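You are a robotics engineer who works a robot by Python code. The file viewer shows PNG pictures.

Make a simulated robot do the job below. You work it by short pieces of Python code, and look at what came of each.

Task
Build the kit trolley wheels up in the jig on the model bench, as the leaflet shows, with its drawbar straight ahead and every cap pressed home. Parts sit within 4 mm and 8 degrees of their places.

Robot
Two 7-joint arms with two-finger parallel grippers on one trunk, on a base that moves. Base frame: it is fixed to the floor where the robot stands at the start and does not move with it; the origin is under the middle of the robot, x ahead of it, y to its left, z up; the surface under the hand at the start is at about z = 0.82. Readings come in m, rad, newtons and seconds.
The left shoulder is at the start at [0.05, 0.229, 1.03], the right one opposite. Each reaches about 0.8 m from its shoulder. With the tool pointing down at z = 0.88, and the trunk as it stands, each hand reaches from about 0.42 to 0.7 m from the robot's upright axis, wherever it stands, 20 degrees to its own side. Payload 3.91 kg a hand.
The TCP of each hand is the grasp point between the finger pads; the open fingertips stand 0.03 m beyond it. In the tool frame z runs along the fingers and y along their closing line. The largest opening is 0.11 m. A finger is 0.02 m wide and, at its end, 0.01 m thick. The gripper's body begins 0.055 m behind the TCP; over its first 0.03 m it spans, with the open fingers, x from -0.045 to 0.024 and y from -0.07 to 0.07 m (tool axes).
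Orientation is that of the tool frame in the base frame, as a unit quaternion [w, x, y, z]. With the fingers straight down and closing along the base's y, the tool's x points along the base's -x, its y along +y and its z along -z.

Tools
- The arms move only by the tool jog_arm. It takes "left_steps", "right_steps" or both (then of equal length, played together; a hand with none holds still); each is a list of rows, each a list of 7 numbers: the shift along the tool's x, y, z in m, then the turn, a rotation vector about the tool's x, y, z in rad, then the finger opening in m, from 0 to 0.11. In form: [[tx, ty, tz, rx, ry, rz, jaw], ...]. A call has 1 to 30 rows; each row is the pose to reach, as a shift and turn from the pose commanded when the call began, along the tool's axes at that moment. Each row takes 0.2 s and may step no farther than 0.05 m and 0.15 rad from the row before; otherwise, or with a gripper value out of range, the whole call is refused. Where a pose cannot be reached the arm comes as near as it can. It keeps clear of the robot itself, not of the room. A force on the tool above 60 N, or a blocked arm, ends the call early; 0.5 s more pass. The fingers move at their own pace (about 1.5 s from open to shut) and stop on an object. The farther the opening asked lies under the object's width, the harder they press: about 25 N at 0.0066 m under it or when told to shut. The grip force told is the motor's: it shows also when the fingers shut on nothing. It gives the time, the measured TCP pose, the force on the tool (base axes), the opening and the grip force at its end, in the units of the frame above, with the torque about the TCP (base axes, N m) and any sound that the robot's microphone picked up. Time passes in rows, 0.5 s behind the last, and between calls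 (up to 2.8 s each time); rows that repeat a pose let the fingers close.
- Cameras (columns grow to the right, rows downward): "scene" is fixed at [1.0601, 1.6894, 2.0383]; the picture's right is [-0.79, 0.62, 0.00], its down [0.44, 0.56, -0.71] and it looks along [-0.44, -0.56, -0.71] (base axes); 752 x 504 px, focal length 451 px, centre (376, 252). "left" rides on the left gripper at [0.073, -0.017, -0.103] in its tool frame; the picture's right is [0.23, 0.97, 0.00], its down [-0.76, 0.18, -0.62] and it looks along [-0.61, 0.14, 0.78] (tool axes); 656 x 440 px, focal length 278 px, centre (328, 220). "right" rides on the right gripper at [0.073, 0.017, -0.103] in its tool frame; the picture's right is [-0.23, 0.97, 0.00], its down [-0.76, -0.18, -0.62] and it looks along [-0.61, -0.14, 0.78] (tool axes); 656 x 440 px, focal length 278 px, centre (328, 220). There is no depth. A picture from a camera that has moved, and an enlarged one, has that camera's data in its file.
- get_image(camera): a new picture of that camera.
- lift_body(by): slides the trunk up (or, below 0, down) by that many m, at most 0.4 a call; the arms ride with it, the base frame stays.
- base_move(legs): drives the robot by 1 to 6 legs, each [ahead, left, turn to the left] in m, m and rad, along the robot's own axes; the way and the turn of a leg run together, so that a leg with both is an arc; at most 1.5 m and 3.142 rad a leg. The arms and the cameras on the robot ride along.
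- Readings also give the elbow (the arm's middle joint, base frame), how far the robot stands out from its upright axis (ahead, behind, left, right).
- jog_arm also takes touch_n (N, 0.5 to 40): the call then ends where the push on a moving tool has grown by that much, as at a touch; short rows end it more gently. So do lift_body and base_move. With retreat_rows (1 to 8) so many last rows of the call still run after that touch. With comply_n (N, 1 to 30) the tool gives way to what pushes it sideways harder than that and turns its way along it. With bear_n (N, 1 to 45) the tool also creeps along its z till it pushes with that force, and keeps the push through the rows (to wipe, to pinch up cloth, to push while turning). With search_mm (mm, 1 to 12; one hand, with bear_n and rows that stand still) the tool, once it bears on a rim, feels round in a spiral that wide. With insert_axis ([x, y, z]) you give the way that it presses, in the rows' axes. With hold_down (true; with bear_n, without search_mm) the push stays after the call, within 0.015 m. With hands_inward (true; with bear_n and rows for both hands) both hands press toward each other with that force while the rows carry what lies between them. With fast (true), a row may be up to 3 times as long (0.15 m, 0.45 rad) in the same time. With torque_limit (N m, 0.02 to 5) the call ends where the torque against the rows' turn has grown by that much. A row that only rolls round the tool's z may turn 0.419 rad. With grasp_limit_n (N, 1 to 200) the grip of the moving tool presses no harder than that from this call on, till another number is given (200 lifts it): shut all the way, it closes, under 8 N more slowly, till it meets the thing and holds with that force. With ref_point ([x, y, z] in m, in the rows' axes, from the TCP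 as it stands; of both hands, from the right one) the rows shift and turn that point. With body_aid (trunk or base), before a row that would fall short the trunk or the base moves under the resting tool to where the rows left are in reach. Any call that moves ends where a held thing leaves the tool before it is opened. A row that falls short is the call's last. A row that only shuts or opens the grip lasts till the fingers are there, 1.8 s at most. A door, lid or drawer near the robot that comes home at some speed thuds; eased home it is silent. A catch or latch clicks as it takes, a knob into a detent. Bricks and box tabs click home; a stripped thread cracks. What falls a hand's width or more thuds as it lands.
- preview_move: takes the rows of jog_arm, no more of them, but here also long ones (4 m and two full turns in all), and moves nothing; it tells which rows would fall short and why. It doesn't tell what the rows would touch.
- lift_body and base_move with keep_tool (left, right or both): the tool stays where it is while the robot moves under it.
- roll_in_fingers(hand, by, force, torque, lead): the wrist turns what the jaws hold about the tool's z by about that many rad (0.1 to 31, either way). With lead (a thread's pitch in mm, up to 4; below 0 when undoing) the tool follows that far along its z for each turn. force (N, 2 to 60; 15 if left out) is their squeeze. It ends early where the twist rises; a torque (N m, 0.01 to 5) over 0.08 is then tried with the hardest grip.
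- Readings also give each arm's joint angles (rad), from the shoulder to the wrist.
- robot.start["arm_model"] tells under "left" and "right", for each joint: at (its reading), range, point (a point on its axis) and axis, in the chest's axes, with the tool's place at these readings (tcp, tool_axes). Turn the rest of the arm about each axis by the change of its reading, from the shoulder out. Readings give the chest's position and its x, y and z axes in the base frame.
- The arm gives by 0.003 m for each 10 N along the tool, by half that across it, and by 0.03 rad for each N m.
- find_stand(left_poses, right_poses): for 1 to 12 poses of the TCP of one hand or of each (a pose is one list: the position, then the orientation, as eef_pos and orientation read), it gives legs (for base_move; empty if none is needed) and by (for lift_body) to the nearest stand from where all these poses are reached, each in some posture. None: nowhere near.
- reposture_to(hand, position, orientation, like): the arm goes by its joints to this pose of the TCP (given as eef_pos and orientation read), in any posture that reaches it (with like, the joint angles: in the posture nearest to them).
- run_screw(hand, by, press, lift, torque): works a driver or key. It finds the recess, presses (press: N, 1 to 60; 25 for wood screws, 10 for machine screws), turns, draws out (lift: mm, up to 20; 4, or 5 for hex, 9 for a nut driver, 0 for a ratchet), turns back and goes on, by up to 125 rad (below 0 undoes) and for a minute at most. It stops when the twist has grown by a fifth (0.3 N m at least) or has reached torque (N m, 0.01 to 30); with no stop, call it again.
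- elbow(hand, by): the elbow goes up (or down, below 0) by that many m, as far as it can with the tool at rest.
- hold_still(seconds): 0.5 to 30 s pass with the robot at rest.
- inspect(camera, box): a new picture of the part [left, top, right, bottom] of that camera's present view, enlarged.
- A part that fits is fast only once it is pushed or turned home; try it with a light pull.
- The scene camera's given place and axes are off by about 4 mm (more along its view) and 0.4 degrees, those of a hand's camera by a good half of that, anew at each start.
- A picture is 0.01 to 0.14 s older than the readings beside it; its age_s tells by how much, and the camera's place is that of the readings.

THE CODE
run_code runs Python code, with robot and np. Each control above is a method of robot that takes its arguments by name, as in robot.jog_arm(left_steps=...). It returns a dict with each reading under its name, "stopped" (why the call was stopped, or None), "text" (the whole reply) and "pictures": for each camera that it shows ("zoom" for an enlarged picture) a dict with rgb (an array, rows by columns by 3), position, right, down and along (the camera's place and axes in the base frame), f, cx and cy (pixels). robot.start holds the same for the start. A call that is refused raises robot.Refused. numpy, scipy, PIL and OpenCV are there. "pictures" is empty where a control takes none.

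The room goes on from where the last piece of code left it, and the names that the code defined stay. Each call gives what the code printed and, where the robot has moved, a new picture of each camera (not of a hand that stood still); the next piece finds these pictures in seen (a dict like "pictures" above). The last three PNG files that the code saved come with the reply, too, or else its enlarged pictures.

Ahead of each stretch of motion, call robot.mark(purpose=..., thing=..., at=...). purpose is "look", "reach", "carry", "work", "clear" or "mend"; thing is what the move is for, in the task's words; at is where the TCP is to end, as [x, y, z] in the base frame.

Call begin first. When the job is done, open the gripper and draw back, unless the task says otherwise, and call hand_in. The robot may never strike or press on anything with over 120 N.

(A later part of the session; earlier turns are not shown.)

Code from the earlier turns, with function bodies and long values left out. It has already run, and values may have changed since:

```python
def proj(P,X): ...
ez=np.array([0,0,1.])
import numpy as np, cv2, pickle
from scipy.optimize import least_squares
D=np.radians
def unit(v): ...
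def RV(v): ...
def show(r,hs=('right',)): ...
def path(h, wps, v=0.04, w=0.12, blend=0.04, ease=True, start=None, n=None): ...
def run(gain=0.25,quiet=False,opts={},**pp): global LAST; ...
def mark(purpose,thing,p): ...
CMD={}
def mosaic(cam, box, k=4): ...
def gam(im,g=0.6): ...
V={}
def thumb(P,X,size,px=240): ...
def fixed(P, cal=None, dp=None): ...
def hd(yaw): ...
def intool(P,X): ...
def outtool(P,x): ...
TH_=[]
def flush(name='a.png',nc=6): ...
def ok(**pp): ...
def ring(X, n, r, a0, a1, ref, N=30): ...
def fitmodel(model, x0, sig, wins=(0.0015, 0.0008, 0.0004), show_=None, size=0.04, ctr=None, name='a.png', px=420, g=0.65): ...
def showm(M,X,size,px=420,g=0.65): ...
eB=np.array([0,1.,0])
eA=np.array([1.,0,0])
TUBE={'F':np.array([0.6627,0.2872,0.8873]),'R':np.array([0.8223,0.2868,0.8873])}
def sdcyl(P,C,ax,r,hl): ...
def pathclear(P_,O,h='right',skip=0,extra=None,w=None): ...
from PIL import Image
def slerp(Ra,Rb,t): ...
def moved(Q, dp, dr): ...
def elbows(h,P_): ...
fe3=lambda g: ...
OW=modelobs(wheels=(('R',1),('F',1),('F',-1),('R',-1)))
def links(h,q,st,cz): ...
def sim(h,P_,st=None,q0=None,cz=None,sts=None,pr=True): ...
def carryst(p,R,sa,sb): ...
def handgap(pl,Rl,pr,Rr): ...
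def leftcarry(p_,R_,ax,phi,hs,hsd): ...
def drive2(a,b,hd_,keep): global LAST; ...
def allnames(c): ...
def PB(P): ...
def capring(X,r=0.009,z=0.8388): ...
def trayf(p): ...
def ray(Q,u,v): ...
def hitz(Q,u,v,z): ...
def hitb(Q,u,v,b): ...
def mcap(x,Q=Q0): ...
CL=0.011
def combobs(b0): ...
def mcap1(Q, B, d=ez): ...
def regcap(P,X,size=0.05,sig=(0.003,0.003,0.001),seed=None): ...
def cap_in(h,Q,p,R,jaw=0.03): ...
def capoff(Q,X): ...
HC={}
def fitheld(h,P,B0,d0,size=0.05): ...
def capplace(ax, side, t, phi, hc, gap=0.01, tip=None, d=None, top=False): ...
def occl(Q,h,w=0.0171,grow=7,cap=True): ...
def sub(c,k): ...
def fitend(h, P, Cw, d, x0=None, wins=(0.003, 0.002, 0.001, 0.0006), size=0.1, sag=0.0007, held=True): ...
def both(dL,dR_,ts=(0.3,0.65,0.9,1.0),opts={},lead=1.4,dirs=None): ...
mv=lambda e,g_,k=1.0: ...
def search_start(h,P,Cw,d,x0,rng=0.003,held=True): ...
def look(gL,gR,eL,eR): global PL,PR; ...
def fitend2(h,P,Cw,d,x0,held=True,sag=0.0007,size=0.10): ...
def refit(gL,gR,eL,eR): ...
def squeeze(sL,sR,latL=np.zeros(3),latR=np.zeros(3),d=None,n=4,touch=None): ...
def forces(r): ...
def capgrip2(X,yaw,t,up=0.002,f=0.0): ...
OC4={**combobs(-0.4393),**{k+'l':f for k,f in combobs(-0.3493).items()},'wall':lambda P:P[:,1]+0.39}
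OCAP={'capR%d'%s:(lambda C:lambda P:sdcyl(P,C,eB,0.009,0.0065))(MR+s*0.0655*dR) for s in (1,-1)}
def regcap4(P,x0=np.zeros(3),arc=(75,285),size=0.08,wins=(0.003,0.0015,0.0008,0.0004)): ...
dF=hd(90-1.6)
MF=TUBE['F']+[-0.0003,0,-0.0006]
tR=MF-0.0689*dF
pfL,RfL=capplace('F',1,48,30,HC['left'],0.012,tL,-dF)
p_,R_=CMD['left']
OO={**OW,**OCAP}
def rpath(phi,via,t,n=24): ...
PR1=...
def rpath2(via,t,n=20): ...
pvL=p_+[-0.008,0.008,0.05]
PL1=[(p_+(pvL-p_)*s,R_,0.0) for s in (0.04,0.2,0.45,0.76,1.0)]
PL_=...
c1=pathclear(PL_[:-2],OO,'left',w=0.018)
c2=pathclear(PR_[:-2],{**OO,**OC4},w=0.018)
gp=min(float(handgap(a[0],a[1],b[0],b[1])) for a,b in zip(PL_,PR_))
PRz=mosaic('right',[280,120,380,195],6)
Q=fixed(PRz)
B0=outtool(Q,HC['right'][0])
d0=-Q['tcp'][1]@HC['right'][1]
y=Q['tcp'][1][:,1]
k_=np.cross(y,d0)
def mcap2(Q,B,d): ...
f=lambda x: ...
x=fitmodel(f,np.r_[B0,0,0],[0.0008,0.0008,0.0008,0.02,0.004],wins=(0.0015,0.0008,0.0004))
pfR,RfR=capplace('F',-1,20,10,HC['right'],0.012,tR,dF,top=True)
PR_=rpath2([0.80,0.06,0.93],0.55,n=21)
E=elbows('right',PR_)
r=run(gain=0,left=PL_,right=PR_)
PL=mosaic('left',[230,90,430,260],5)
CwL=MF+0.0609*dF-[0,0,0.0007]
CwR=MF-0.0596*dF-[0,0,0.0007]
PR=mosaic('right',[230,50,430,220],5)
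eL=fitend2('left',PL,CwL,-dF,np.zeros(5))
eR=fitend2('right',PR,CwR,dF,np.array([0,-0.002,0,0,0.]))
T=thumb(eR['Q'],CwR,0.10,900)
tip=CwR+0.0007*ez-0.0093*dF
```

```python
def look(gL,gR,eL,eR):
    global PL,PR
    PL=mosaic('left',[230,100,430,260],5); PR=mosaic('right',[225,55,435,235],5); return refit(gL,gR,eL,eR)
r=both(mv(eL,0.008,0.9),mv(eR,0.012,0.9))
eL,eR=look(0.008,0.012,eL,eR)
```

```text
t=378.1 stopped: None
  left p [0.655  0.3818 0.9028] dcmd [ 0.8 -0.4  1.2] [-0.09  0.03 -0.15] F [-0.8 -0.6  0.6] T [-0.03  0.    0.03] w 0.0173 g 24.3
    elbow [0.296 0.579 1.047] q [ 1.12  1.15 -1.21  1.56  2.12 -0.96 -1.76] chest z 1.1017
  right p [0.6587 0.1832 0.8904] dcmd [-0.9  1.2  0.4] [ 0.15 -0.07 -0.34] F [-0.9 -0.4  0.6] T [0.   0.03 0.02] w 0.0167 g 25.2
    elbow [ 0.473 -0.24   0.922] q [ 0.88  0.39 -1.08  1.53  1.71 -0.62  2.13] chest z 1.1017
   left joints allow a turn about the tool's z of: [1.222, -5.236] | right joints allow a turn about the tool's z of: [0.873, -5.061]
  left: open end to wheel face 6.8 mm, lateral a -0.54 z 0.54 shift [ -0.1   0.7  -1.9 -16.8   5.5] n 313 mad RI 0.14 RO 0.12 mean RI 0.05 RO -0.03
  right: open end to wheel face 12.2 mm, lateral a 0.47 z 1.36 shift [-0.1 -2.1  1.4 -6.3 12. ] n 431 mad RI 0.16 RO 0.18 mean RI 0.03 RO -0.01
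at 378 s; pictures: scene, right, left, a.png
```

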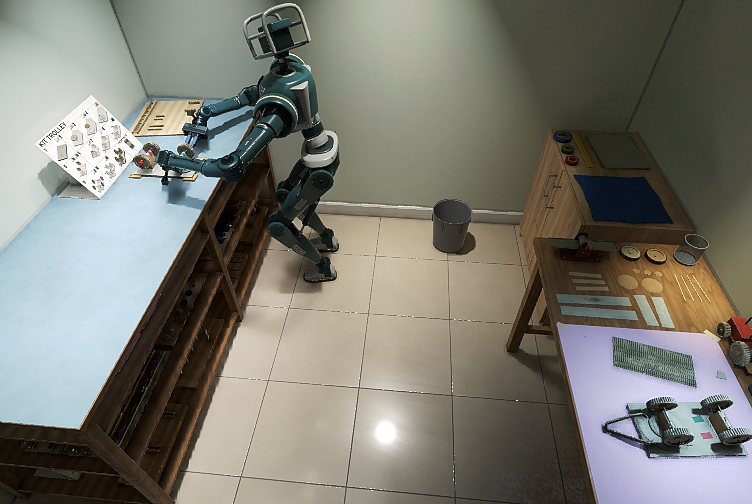

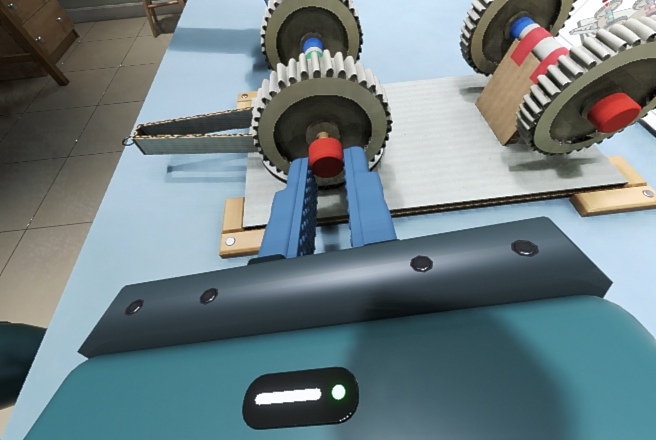

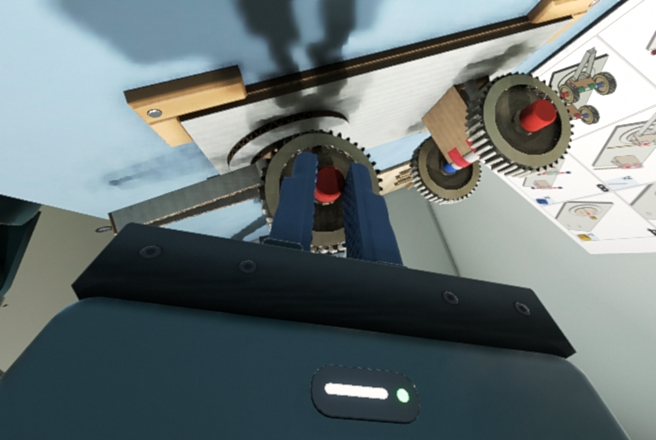

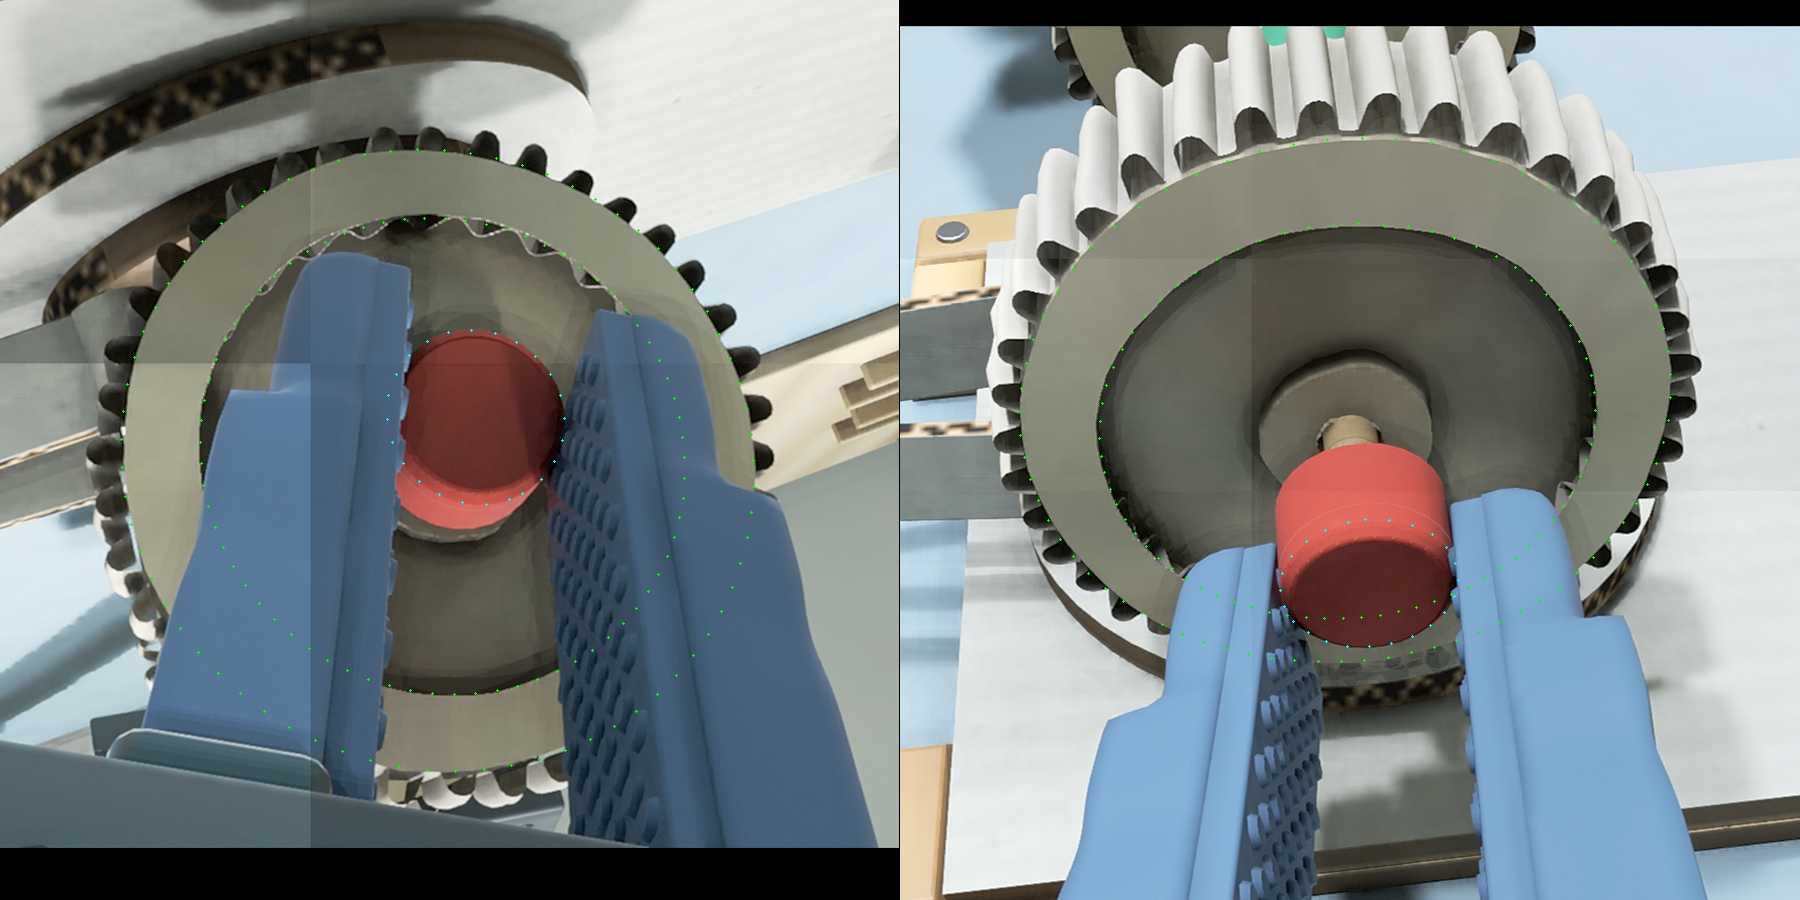

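```python
V['capF_l1'],V['capF_r1']=PL,PR
mark('work','red caps',CMD['left'][0]-0.006*eB)
r=both(mv(eL,0.0036,0.75),mv(eR,0.0032,0.75),ts=(0.08,0.2,0.4,0.6,0.78,0.92,1.0),lead=10,opts={'touch_n':3.5})
eL,eR=look(0.0036,0.0032,eL,eR)
```

```text
t=379.7 stopped: None
  left p [0.6553 0.3788 0.9022] dcmd [ 0.8 -0.2  1. ] [-0.04  0.12 -0.17] F [ 1.2 -0.3  0.4] T [0.03 0.04 0.03] w 0.0173 g 24.7
    elbow [0.295 0.579 1.047] q [ 1.12  1.15 -1.21  1.57  2.11 -0.96 -1.75] chest z 1.1017
  right p [0.6599 0.1922 0.8889] dcmd [ 0.3  1.2 -0.1] [ 0.15 -0.07 -0.34] F [-0.6 -0.8 -0.2] T [-0.01  0.01 -0.01] w 0.0167 g 24.6
    elbow [ 0.476 -0.24   0.92 ] q [ 0.89  0.37 -1.09  1.51  1.7  -0.62  2.14] chest z 1.1017
   left joints allow a turn about the tool's z of: [1.222, -5.061] | right joints allow a turn about the tool's z of: [0.873, -5.061]
  left: open end to wheel face 2.1 mm, lateral a -0.03 z 0.17 shift [ -0.7   1.3   0.4 -13.3   6.3] n 327 mad RI 0.21 RO 0.15 mean RI 0.06 RO -0.04
  right: open end to wheel face 3.6 mm, lateral a 0.27 z 0.45 shift [-0.9 -3.1  1.2 -7.8  1.7] n 449 mad RI 0.16 RO 0.19 mean RI 0.06 RO -0.06
at 380 s; pictures: scene, right, left, a.png
```

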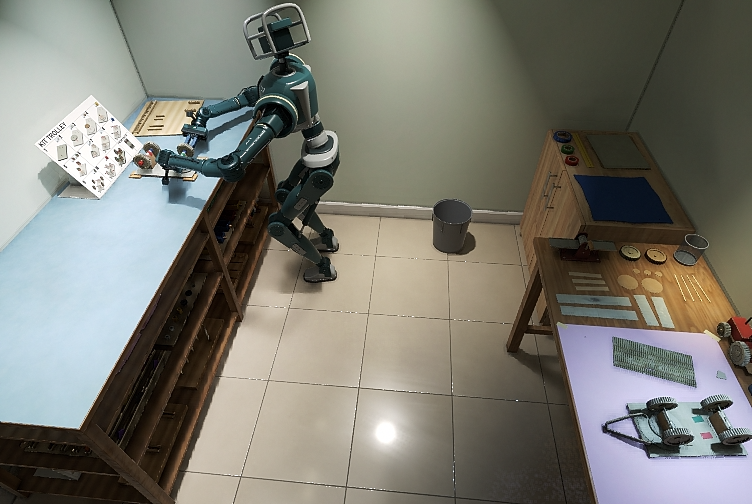

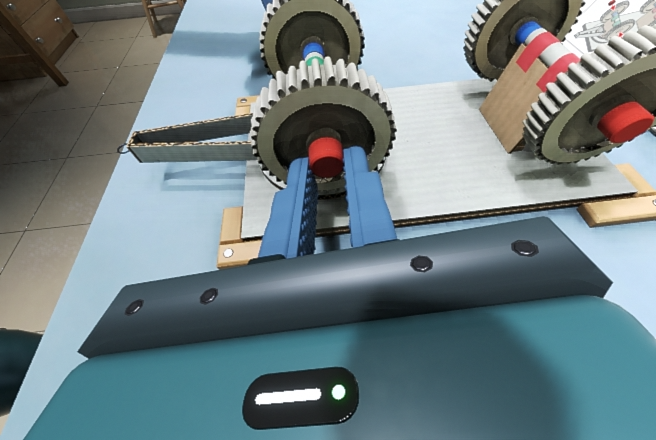

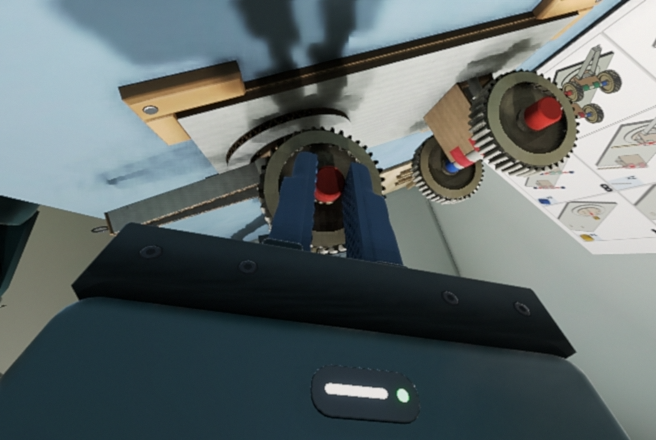

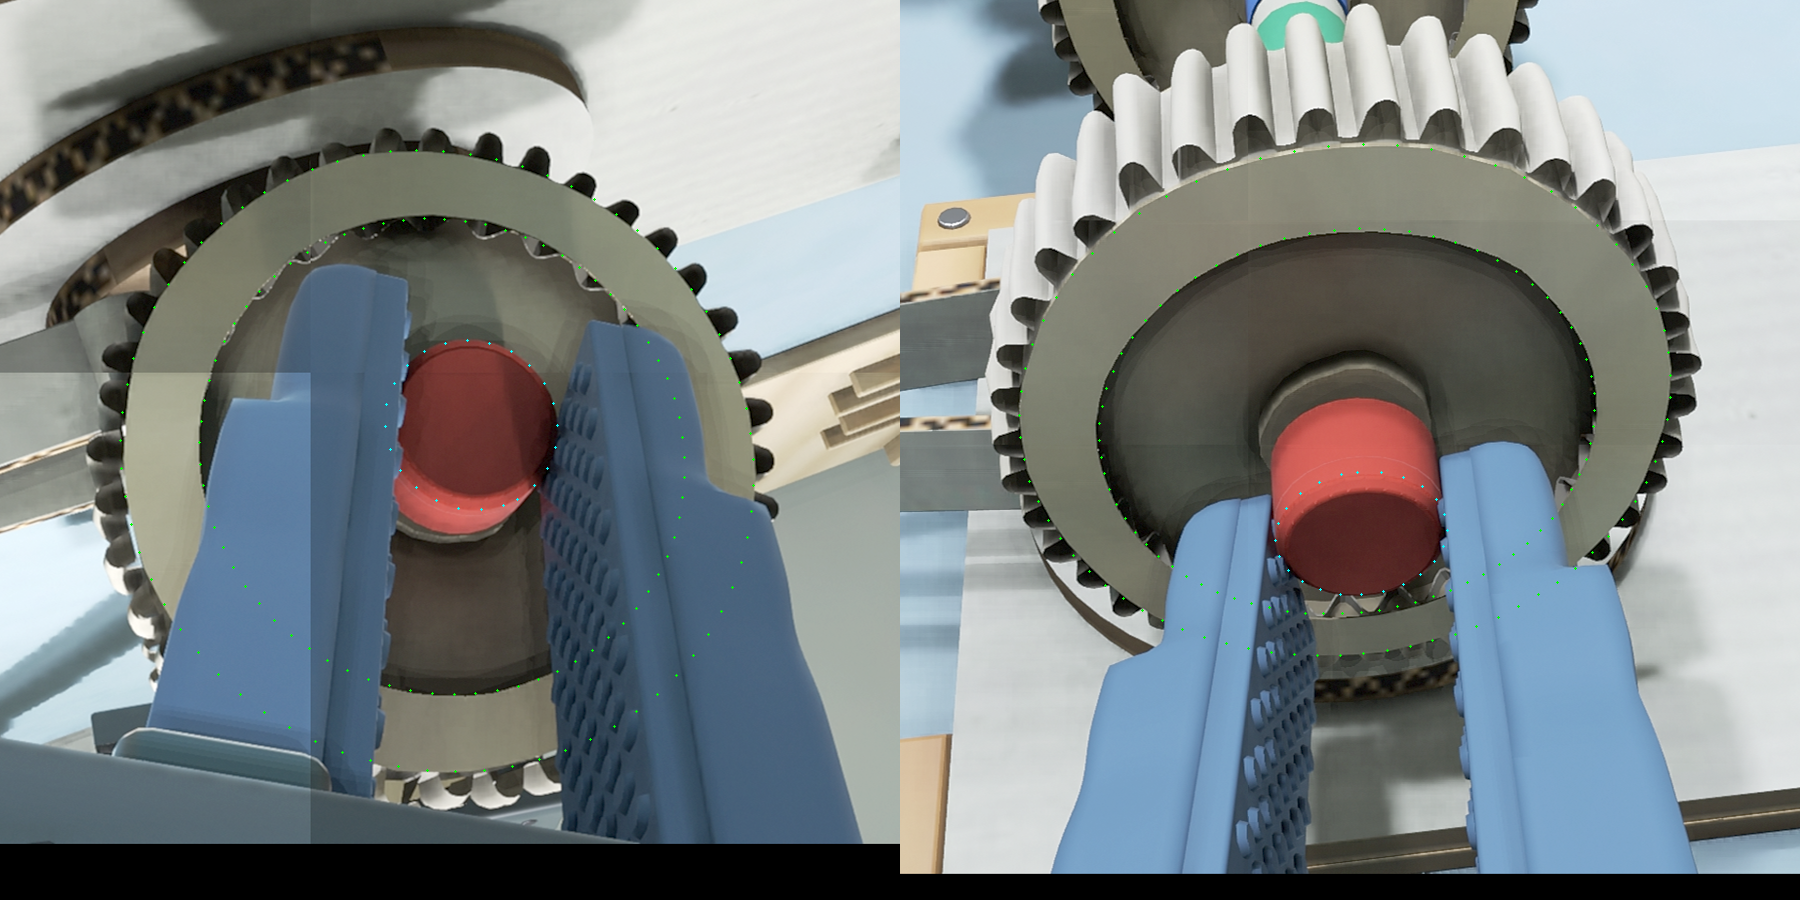

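```python
V['capF_l2'],V['capF_r2']=PL,PR
ts=[0.2,0.4,0.5,0.58,0.65,0.72,0.79,0.86,0.93,1.0,1.0]
r=both(-0.0055*dF,0.0055*dF-0.5*eR['lat'],ts=ts,lead=2.5,opts={'touch_n':2.5}); F=forces(r)
eL,eR=look(0.002,0.001,eL,eR)
```

```text
t=382.2 stopped: stopped in row 9 (right hand): the force on the tool changed by as much as was asked; the commanded pose now lies on the row's line, as far along as the tool got
  left p [0.6561 0.3761 0.9024] dcmd [1.8 2.6 1.2] [-0.09  0.03 -0.15] F [0.  2.2 0.1] T [ 0.01 -0.03  0.02] w 0.0173 g 25.5
    elbow [0.299 0.579 1.046] q [ 1.12  1.14 -1.21  1.58  2.1  -0.96 -1.74] chest z 1.1017
  right p [0.6592 0.1948 0.8881] dcmd [-0.3 -1.7 -0.6] [ 0.15 -0.07 -0.34] F [-0.1 -2.3  0.1] T [-0.07  0.    0.02] w 0.0167 g 25.3
    elbow [ 0.474 -0.236  0.921] q [ 0.89  0.36 -1.09  1.5   1.7  -0.62  2.14] chest z 1.1017
   left joints allow a turn about the tool's z of: [1.222, -5.061] | right joints allow a turn about the tool's z of: [0.873, -5.061] | heard: snap, snap | stopped in row 9 (right hand): the force on the tool changed by as much as was asked; the commanded pose now lies on the row's line, as far along as the tool got
  F left [0.  2.2 0.1] right [-0.1 -2.3  0.1] net [-0.1 -0.1  0.2] ['heard: snap, snap']
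  left: open end to wheel face 2.1 mm, lateral a -0.28 z 0.05 shift [ -0.9   3.7  -0.7 -19.7   3.1] n 328 mad RI 0.24 RO 0.15 mean RI 0.05 RO -0.04
  right: open end to wheel face 1.3 mm, lateral a 0.04 z -0.01 shift [ 0.6 -3.3  1.4  2.   7.1] n 443 mad RI 0.17 RO 0.20 mean RI 0.05 RO -0.06
at 382 s; pictures: scene, a.png
```

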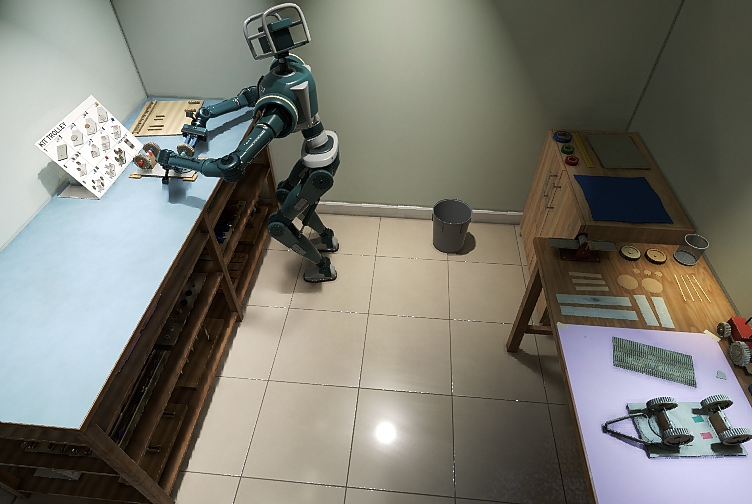

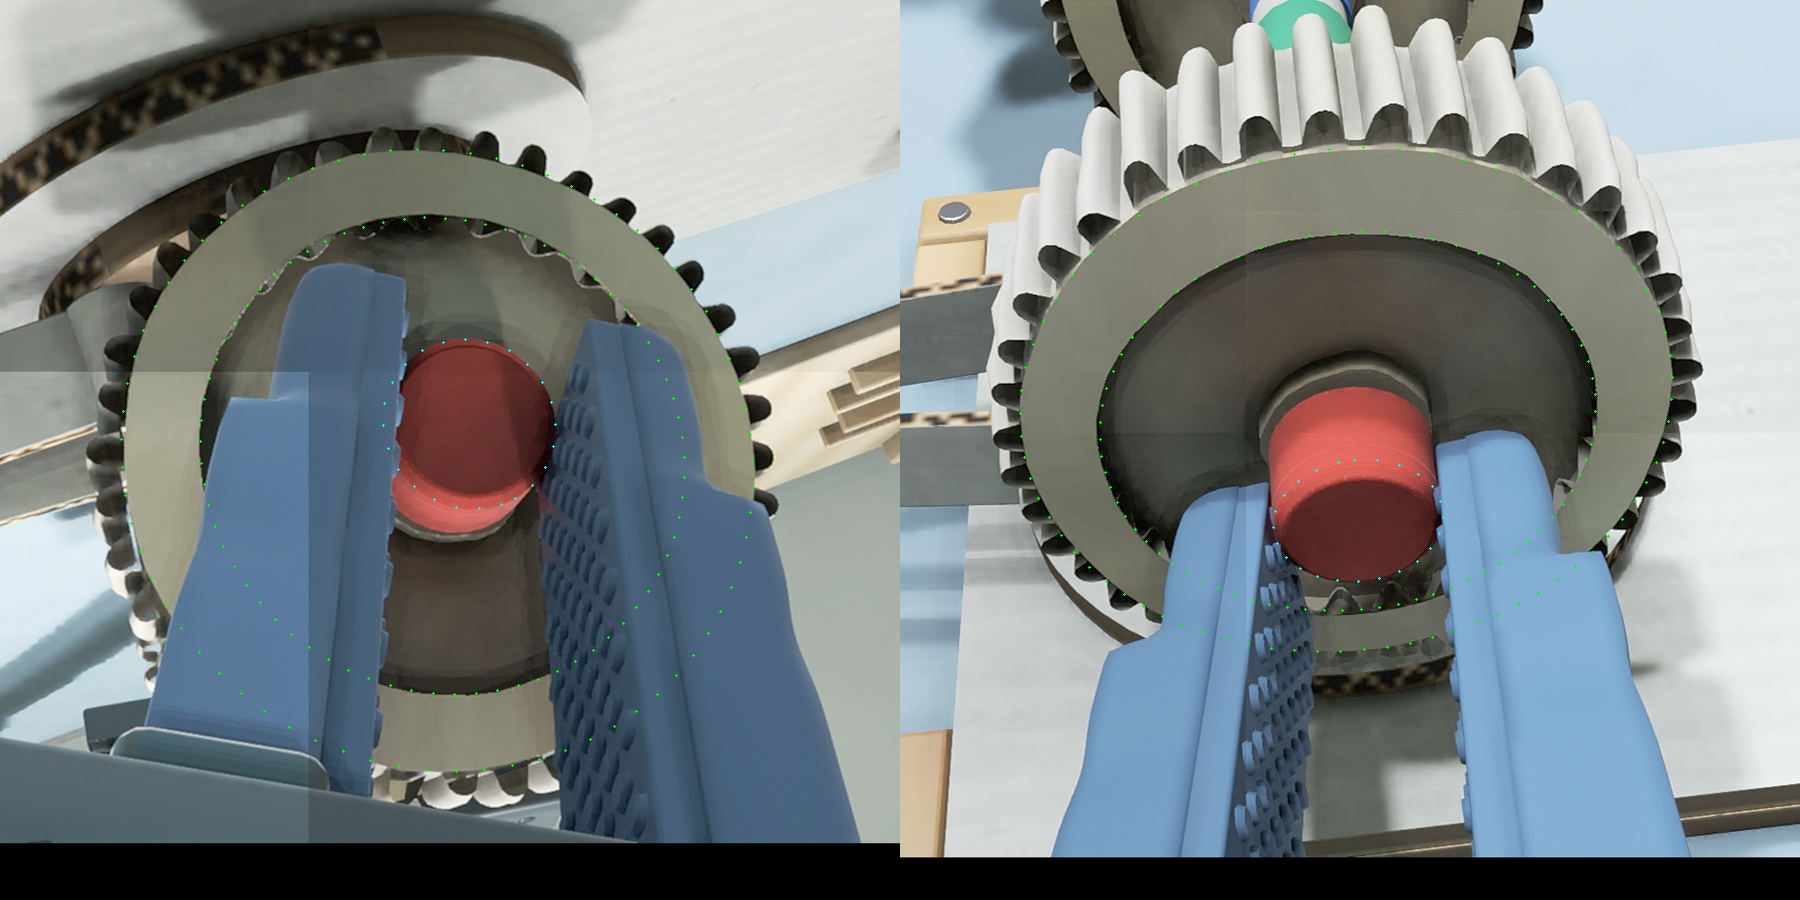

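```python
ZR_=mosaic('right',[100,70,656,260],3); ZL_=mosaic('left',[80,0,620,250],3)
V['fin_r'],V['fin_l']=ZR_,ZL_
Image.fromarray(gam(ZR_['rgb'],0.8)).save('b.png'); Image.fromarray(gam(ZL_['rgb'],0.7)).save('c.png')
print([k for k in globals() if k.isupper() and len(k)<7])
```

```text
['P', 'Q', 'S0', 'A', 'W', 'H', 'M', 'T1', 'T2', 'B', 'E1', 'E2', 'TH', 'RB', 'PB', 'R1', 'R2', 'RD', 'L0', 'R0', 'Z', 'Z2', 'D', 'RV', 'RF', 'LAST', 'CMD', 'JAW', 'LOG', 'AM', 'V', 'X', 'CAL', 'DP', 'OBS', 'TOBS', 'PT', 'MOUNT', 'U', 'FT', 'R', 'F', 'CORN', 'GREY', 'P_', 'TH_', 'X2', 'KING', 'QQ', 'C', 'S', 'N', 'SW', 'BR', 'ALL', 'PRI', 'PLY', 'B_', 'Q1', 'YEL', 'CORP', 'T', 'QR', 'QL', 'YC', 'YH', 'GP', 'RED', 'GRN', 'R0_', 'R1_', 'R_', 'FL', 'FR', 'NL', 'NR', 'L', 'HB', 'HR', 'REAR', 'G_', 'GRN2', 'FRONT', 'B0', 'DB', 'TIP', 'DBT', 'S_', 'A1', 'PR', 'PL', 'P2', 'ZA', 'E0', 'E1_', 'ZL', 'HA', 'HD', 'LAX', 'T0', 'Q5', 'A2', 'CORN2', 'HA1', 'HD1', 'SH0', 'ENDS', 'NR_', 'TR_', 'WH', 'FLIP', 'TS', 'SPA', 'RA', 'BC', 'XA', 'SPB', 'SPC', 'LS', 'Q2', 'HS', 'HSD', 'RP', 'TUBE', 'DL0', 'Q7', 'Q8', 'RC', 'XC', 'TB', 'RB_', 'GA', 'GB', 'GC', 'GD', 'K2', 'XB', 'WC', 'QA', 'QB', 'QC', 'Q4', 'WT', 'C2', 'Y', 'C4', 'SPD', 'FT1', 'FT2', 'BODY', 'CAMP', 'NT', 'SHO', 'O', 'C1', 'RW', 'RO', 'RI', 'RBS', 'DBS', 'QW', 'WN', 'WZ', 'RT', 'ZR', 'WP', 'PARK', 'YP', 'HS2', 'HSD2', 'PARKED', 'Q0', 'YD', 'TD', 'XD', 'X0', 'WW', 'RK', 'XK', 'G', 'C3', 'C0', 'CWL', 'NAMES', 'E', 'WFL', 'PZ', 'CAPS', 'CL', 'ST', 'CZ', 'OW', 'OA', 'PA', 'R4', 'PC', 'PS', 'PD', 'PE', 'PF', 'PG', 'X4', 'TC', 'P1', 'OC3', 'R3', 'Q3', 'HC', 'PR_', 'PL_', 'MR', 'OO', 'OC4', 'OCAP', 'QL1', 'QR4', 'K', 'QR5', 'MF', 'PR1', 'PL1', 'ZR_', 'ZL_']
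at 382 s; pictures: b.png, c.png
```

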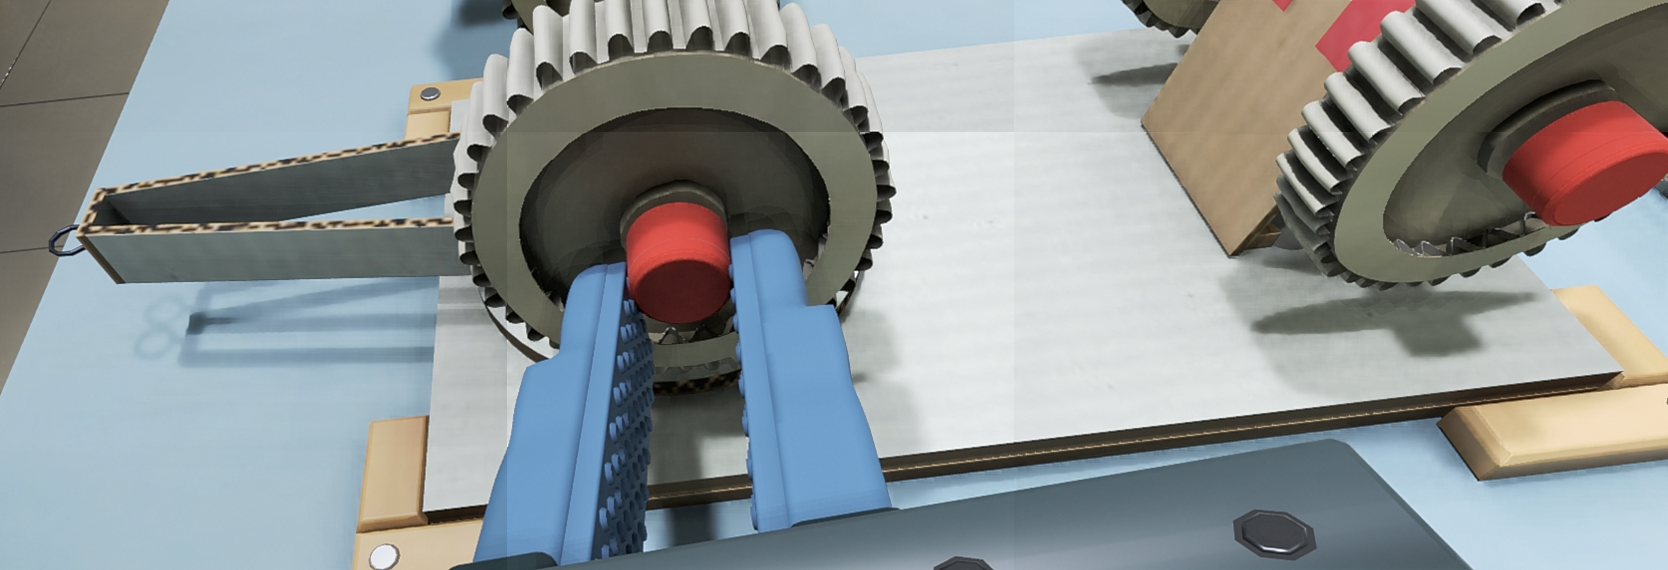

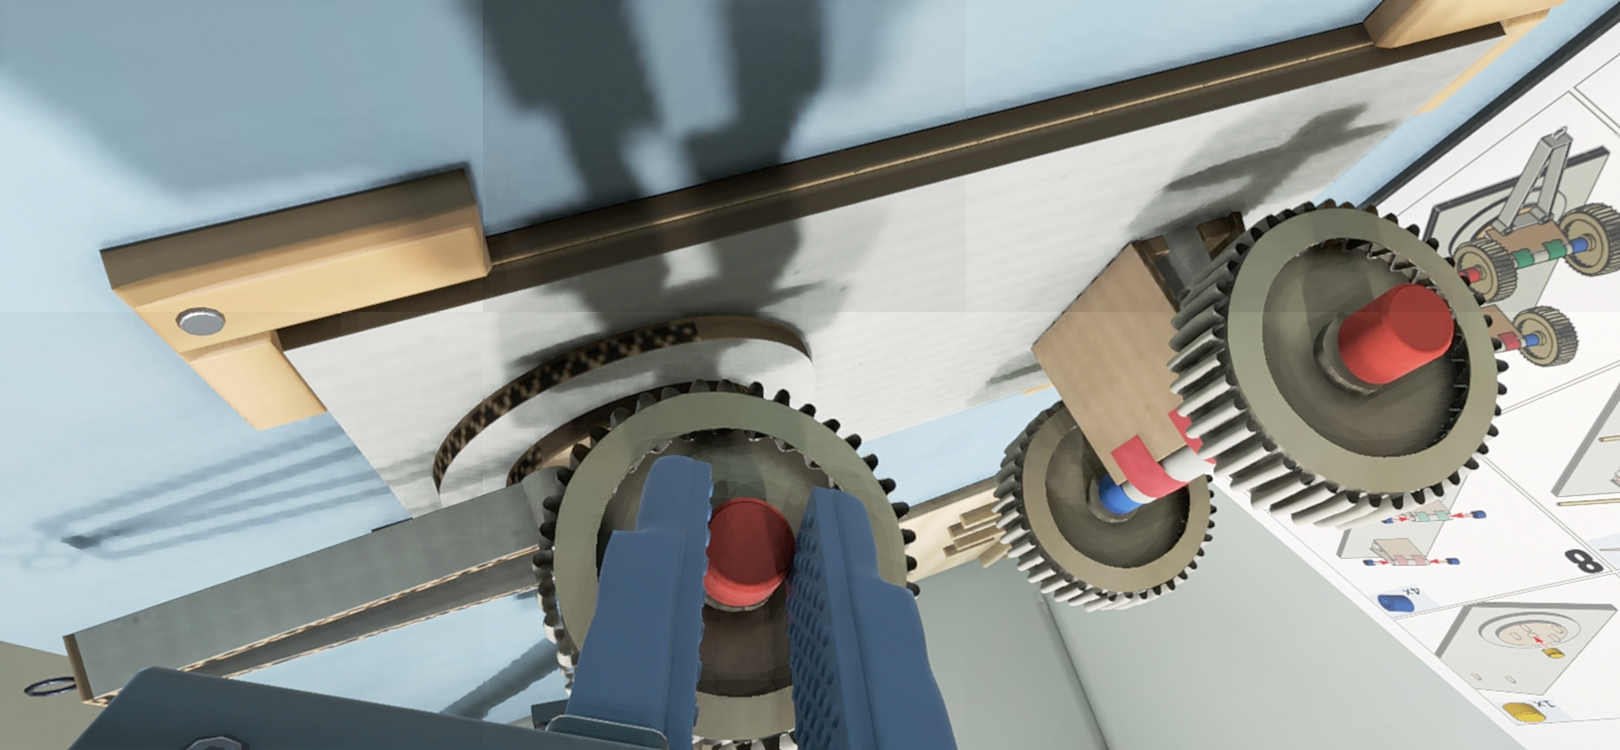

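```python
def drawbar_fit(PRx,PLx,oR,oL):
    QR0,QL0=fixed(PRx),fixed(PLx)
    def geo(x):
        QR=moved(QR0,x[0:3],x[3:6]); QL=moved(QL0,x[6:9],x[9:12]); u=hd(np.degrees(x[14])); v=np.cross(ez,u); c=np.r_[x[12:14],x[17]]
        pt=lambda i,j:c+i*x[15]/2*u+j*x[16]/2*v
        n=c*[1,1,0]+x[18]*u+x[19]*v
        G=dict(FR=pt(-1,-1),FL=pt(-1,1),RR=pt(1,-1),RL=pt(1,1),eye=n-x[23]*u+ez*(x[21]+x[22])/2,
               ntr=n-x[20]/2*v+x[21]*ez,ntl=n+x[20]/2*v+x[21]*ez,nbr=n-x[20]/2*v+x[22]*ez,nbl=n+x[20]/2*v+x[22]*ez)
        return QR,QL,G
    x0=np.r_[np.zeros(12),0.737,0.2865,0,0.26,0.15,0.829,-0.22,0,0.017,0.86,0.845,0.008]; sg=np.r_[[0.002]*3,[0.003]*3,[0.002]*3,[0.003]*3,0.02,0.02,0.02,0.05,0.05,0.004,0.05,0.02,0.01,0.01,0.01,0.01]
    def res(y):
        QR,QL,G=geo(x0+y*sg); o=[y]
        for Q,ob in ((QR,oR),(QL,oL)):
            for k,uv in ob:
                if isinstance(k,str): o.append((proj(Q,G[k])-uv)/1.2)
                else:
                    a,b=proj(Q,G[k[0]]),proj(Q,G[k[1]]); t=(b-a)/np.linalg.norm(b-a); w=np.array(uv)-a; o.append([(t[0]*w[1]-t[1]*w[0])/1.2])
        return np.concatenate(o)
    s=least_squares(res,np.zeros(24)); x=x0+s.x*sg; sd=np.sqrt(np.diag(np.linalg.inv(s.jac.T@s.jac)))*sg
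    print(np.round(x*1000,1)); print('res',np.round(s.fun[24:],1))
    arm=TUBE['F'][0]-(x[12]+x[18]); print('nose off the middle line %.1f +- %.1f mm (left +), arm %.3f, angle %.2f deg; plate yaw %.2f'%(x[19]*1000,sd[19]*1000,arm,-np.degrees(x[19]/arm),np.degrees(x[14])))
    return x
oR=[('FR',(423,511)),('FL',(452,101)),('RR',(1621,372)),(('FL','RL'),(860,59)),(('FL','RL'),(1120,31)),('eye',(68,240)),('ntr',(79,233)),('ntl',(96,190)),('nbr',(118,282))]
oL=[('FL',(283,351)),('RL',(1504,34)),(('FL','FR'),(380,470)),(('FR','RR'),(870,441)),(('FR','RR'),(1020,395)),('eye',(52,687)),('nbl',(63,636)),('ntl',(84,703))]
xd=drawbar_fit(ZR_,ZL_,oR,oL)
S=mosaic('scene',[120,130,230,200],6); Image.fromarray(S['rgb']).save('c.png')
```

```text
[   0.8   -0.     0.3    1.9   -1.5    1.1   -0.8    0.    -0.8    3.9    1.2   -1.5  735.9  287.8    0.8  271.3  149.8  831.4 -212.5    2.6   15.6  859.5
  843.6    9.5]
res [ 0.   0.5  0.6  0.2 -0.2 -0.   0.6  0.2  0.7  0.3 -1.3  0.2 -0.1 -0.3  0.6 -0.3  0.9 -0.4  0.4  0.5 -1.9  0.1  1.6 -0.5  0.3  0.6  0.2 -0.1 -0.7]
nose off the middle line 2.6 +- 0.3 mm (left +), arm 0.139, angle -1.08 deg; plate yaw 0.04
at 382 s; pictures: c.png
```

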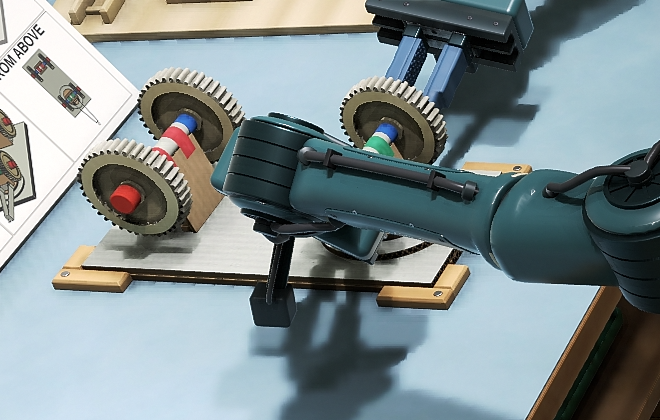

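```python
pl,Rl=CMD['left']; p0,R0=CMD['right']
OCAP.update({'capF%d'%s:(lambda C:lambda P:sdcyl(P,C,eB,0.009,0.0065))(MF+s*0.0655*dF) for s in (1,-1)}); OO={**OW,**OCAP}
PL_=path('left',[(pl-0.035*unit(Rl[:,2]-eB),Rl,0.04),(pl+[0,0.085,0.07],Rl,0.05)],n=8)
PR_=path('right',[(p0-0.035*R0[:,2],R0,0.04),(p0+[0.04,-0.07,0.085],RV(D(-14)*eA)@R0,0.05)],n=8)
sim('left',PL_); sim('right',PR_); E=elbows('right',PR_); print(E.round(3))
c=min(pathclear(PL_,OO,'left'),pathclear(PR_,OO))
assert c>2 and E[:,1].min()>-0.315 and E[:,2].min()>0.912 and ok(left=PL_,right=PR_)
mark('clear','red caps',PR_[-1][0])
r=run(gain=0,left=[(pl,Rl,0.034)],right=[(p0,R0,0.034)])
r=run(gain=0,left=PL_,right=PR_)
S=mosaic('scene',[110,125,240,205],6); Image.fromarray(S['rgb']).save('c.png')
```

```text
sim left 8 rows; mg 0.66 err 0.0000 dq 0.05 sw -80 [ 1.24  1.2  -1.13  1.37  2.2  -1.25 -1.85] el [0.29 0.58 1.07] axis dist [(0.204, 0, 'wheelF1'), (0.207, 0, 'bench'), (0.216, 0, 'axleF')]
  sim right 8 rows; mg 0.63 err 0.0000 dq 0.07 sw -65 [ 1.18  0.5  -1.09  1.54  1.69 -0.93  2.37] el [ 0.51 -0.27  1.  ] axis dist [(0.103, 0, 'bench'), (0.127, 4, 'side wall'), (0.214, 0, 'axleF')]
[[ 0.477 -0.243  0.923]
 [ 0.475 -0.255  0.926]
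 [ 0.481 -0.263  0.939]
 [ 0.487 -0.27   0.952]
 [ 0.495 -0.273  0.969]
 [ 0.503 -0.273  0.986]
 [ 0.508 -0.273  0.998]
 [ 0.51  -0.272  1.004]]
  clear [(7.1, 0, 'f+', 'wheelF1'), (8.1, 0, 'f-', 'wheelF1'), (10.7, 0, 'f-', 'capF1'), (11.3, 0, 'f+', 'capF1'), (15.6, 0, 'f-', 'axleF'), (18.3, 0, 'f+', 'axleF')]
  clear [(5.4, 0, 'f-', 'wheelF-1'), (7.3, 0, 'f+', 'wheelF-1'), (10.8, 0, 'f+', 'capF-1'), (11.1, 0, 'f-', 'capF-1'), (14.5, 0, 'f+', 'axleF'), (19.2, 0, 'f-', 'axleF')]
t=382.7 stopped: None
  left p [0.6561 0.376  0.9023] dcmd [-0.  -0.1 -0.1] [-0.  0.  0.] F [-0.6 -0.3  0. ] T [ 0.01 -0.01  0.  ] w 0.0338 g 0.1
    elbow [0.299 0.579 1.046] q [ 1.12  1.14 -1.21  1.58  2.1  -0.96 -1.74] chest z 1.1017
  right p [0.6593 0.1948 0.8883] dcmd [0.1 0.1 0.2] [-0.04 -0.06  0.08] F [-0.6  0.5  0.1] T [ 0.02 -0.04  0.01] w 0.0339 g 0.2
    elbow [ 0.474 -0.236  0.921] q [ 0.89  0.36 -1.09  1.5   1.7  -0.62  2.14] chest z 1.1017
   left joints allow a turn about the tool's z of: [1.222, -5.061] | right joints allow a turn about the tool's z of: [0.873, -5.061]
t=384.7 stopped: None
  left p [0.6559 0.4602 0.9725] dcmd [-0.2 -0.9  0.1] [ 0.05  0.09 -0.03] F [ 0.6 -0.3  0.1] T [-0.01  0.02  0.01] w 0.0502 g 0.2
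    elbow [0.29  0.585 1.064] q [ 1.22  1.19 -1.1   1.37  2.18 -1.25 -1.84] chest z 1.1017
  right p [0.7004 0.1237 0.9745] dcmd [ 1.2 -1.   1.4] [-0.12 -0.15  0.2 ] F [ 0.1 -0.6  0.2] T [ 0.02 -0.01  0.  ] w 0.0498 g 0.2
    elbow [ 0.509 -0.269  1.003] q [ 1.18  0.49 -1.08  1.53  1.69 -0.94  2.36] chest z 1.1017
   left joints allow a turn about the tool's z of: [1.222, -4.887] | right joints allow a turn about the tool's z of: [0.698, -5.236]
at 385 s; pictures: scene, right, left, c.png
```

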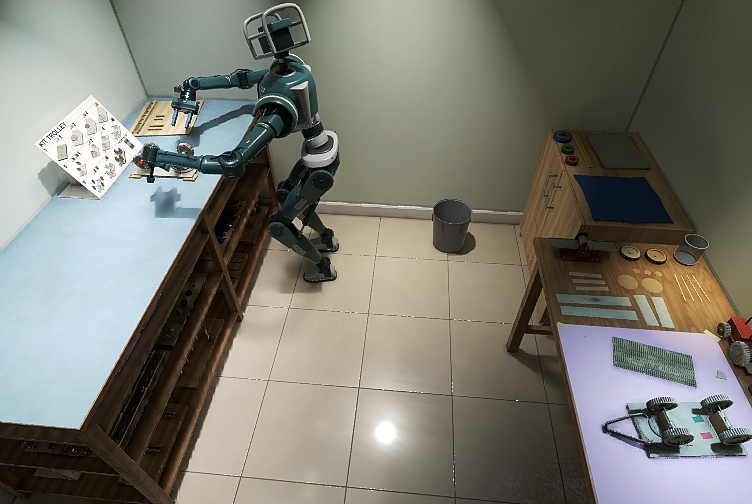

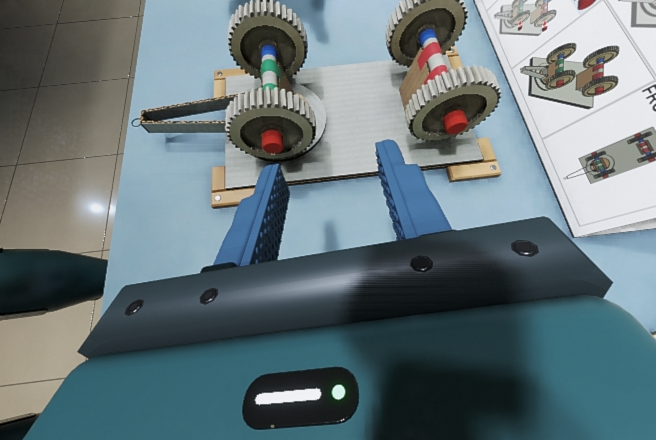

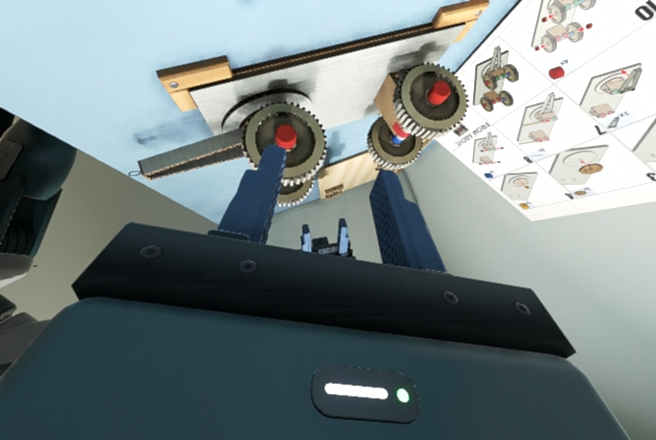

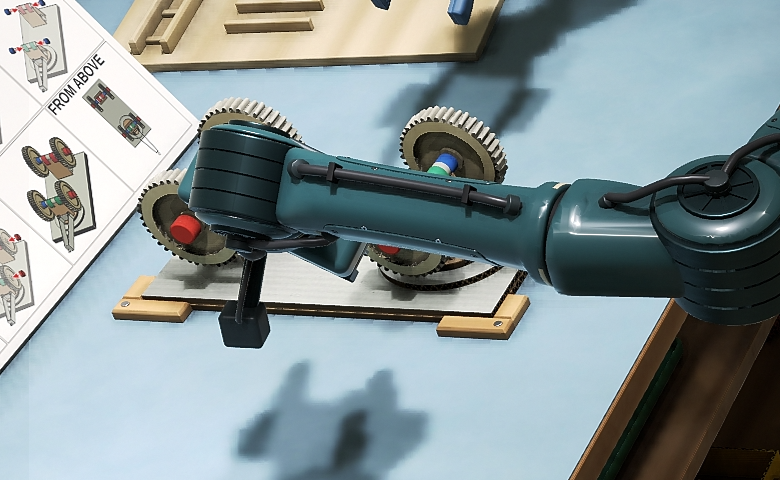

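```python
ZR_=mosaic('right',[120,0,520,215],4); ZL_=mosaic('left',[120,0,520,215],4)
V['end_r'],V['end_l']=ZR_,ZL_
Image.fromarray(gam(ZR_['rgb'],0.8)).save('b.png'); Image.fromarray(gam(ZL_['rgb'],0.7)).save('c.png')
ZF=mosaic('right',[505,20,656,200],5); Image.fromarray(np.rot90(ZF['rgb'],1).copy()).save('d.png')
```

```text
at 385 s; pictures: b.png, c.png, d.png
```

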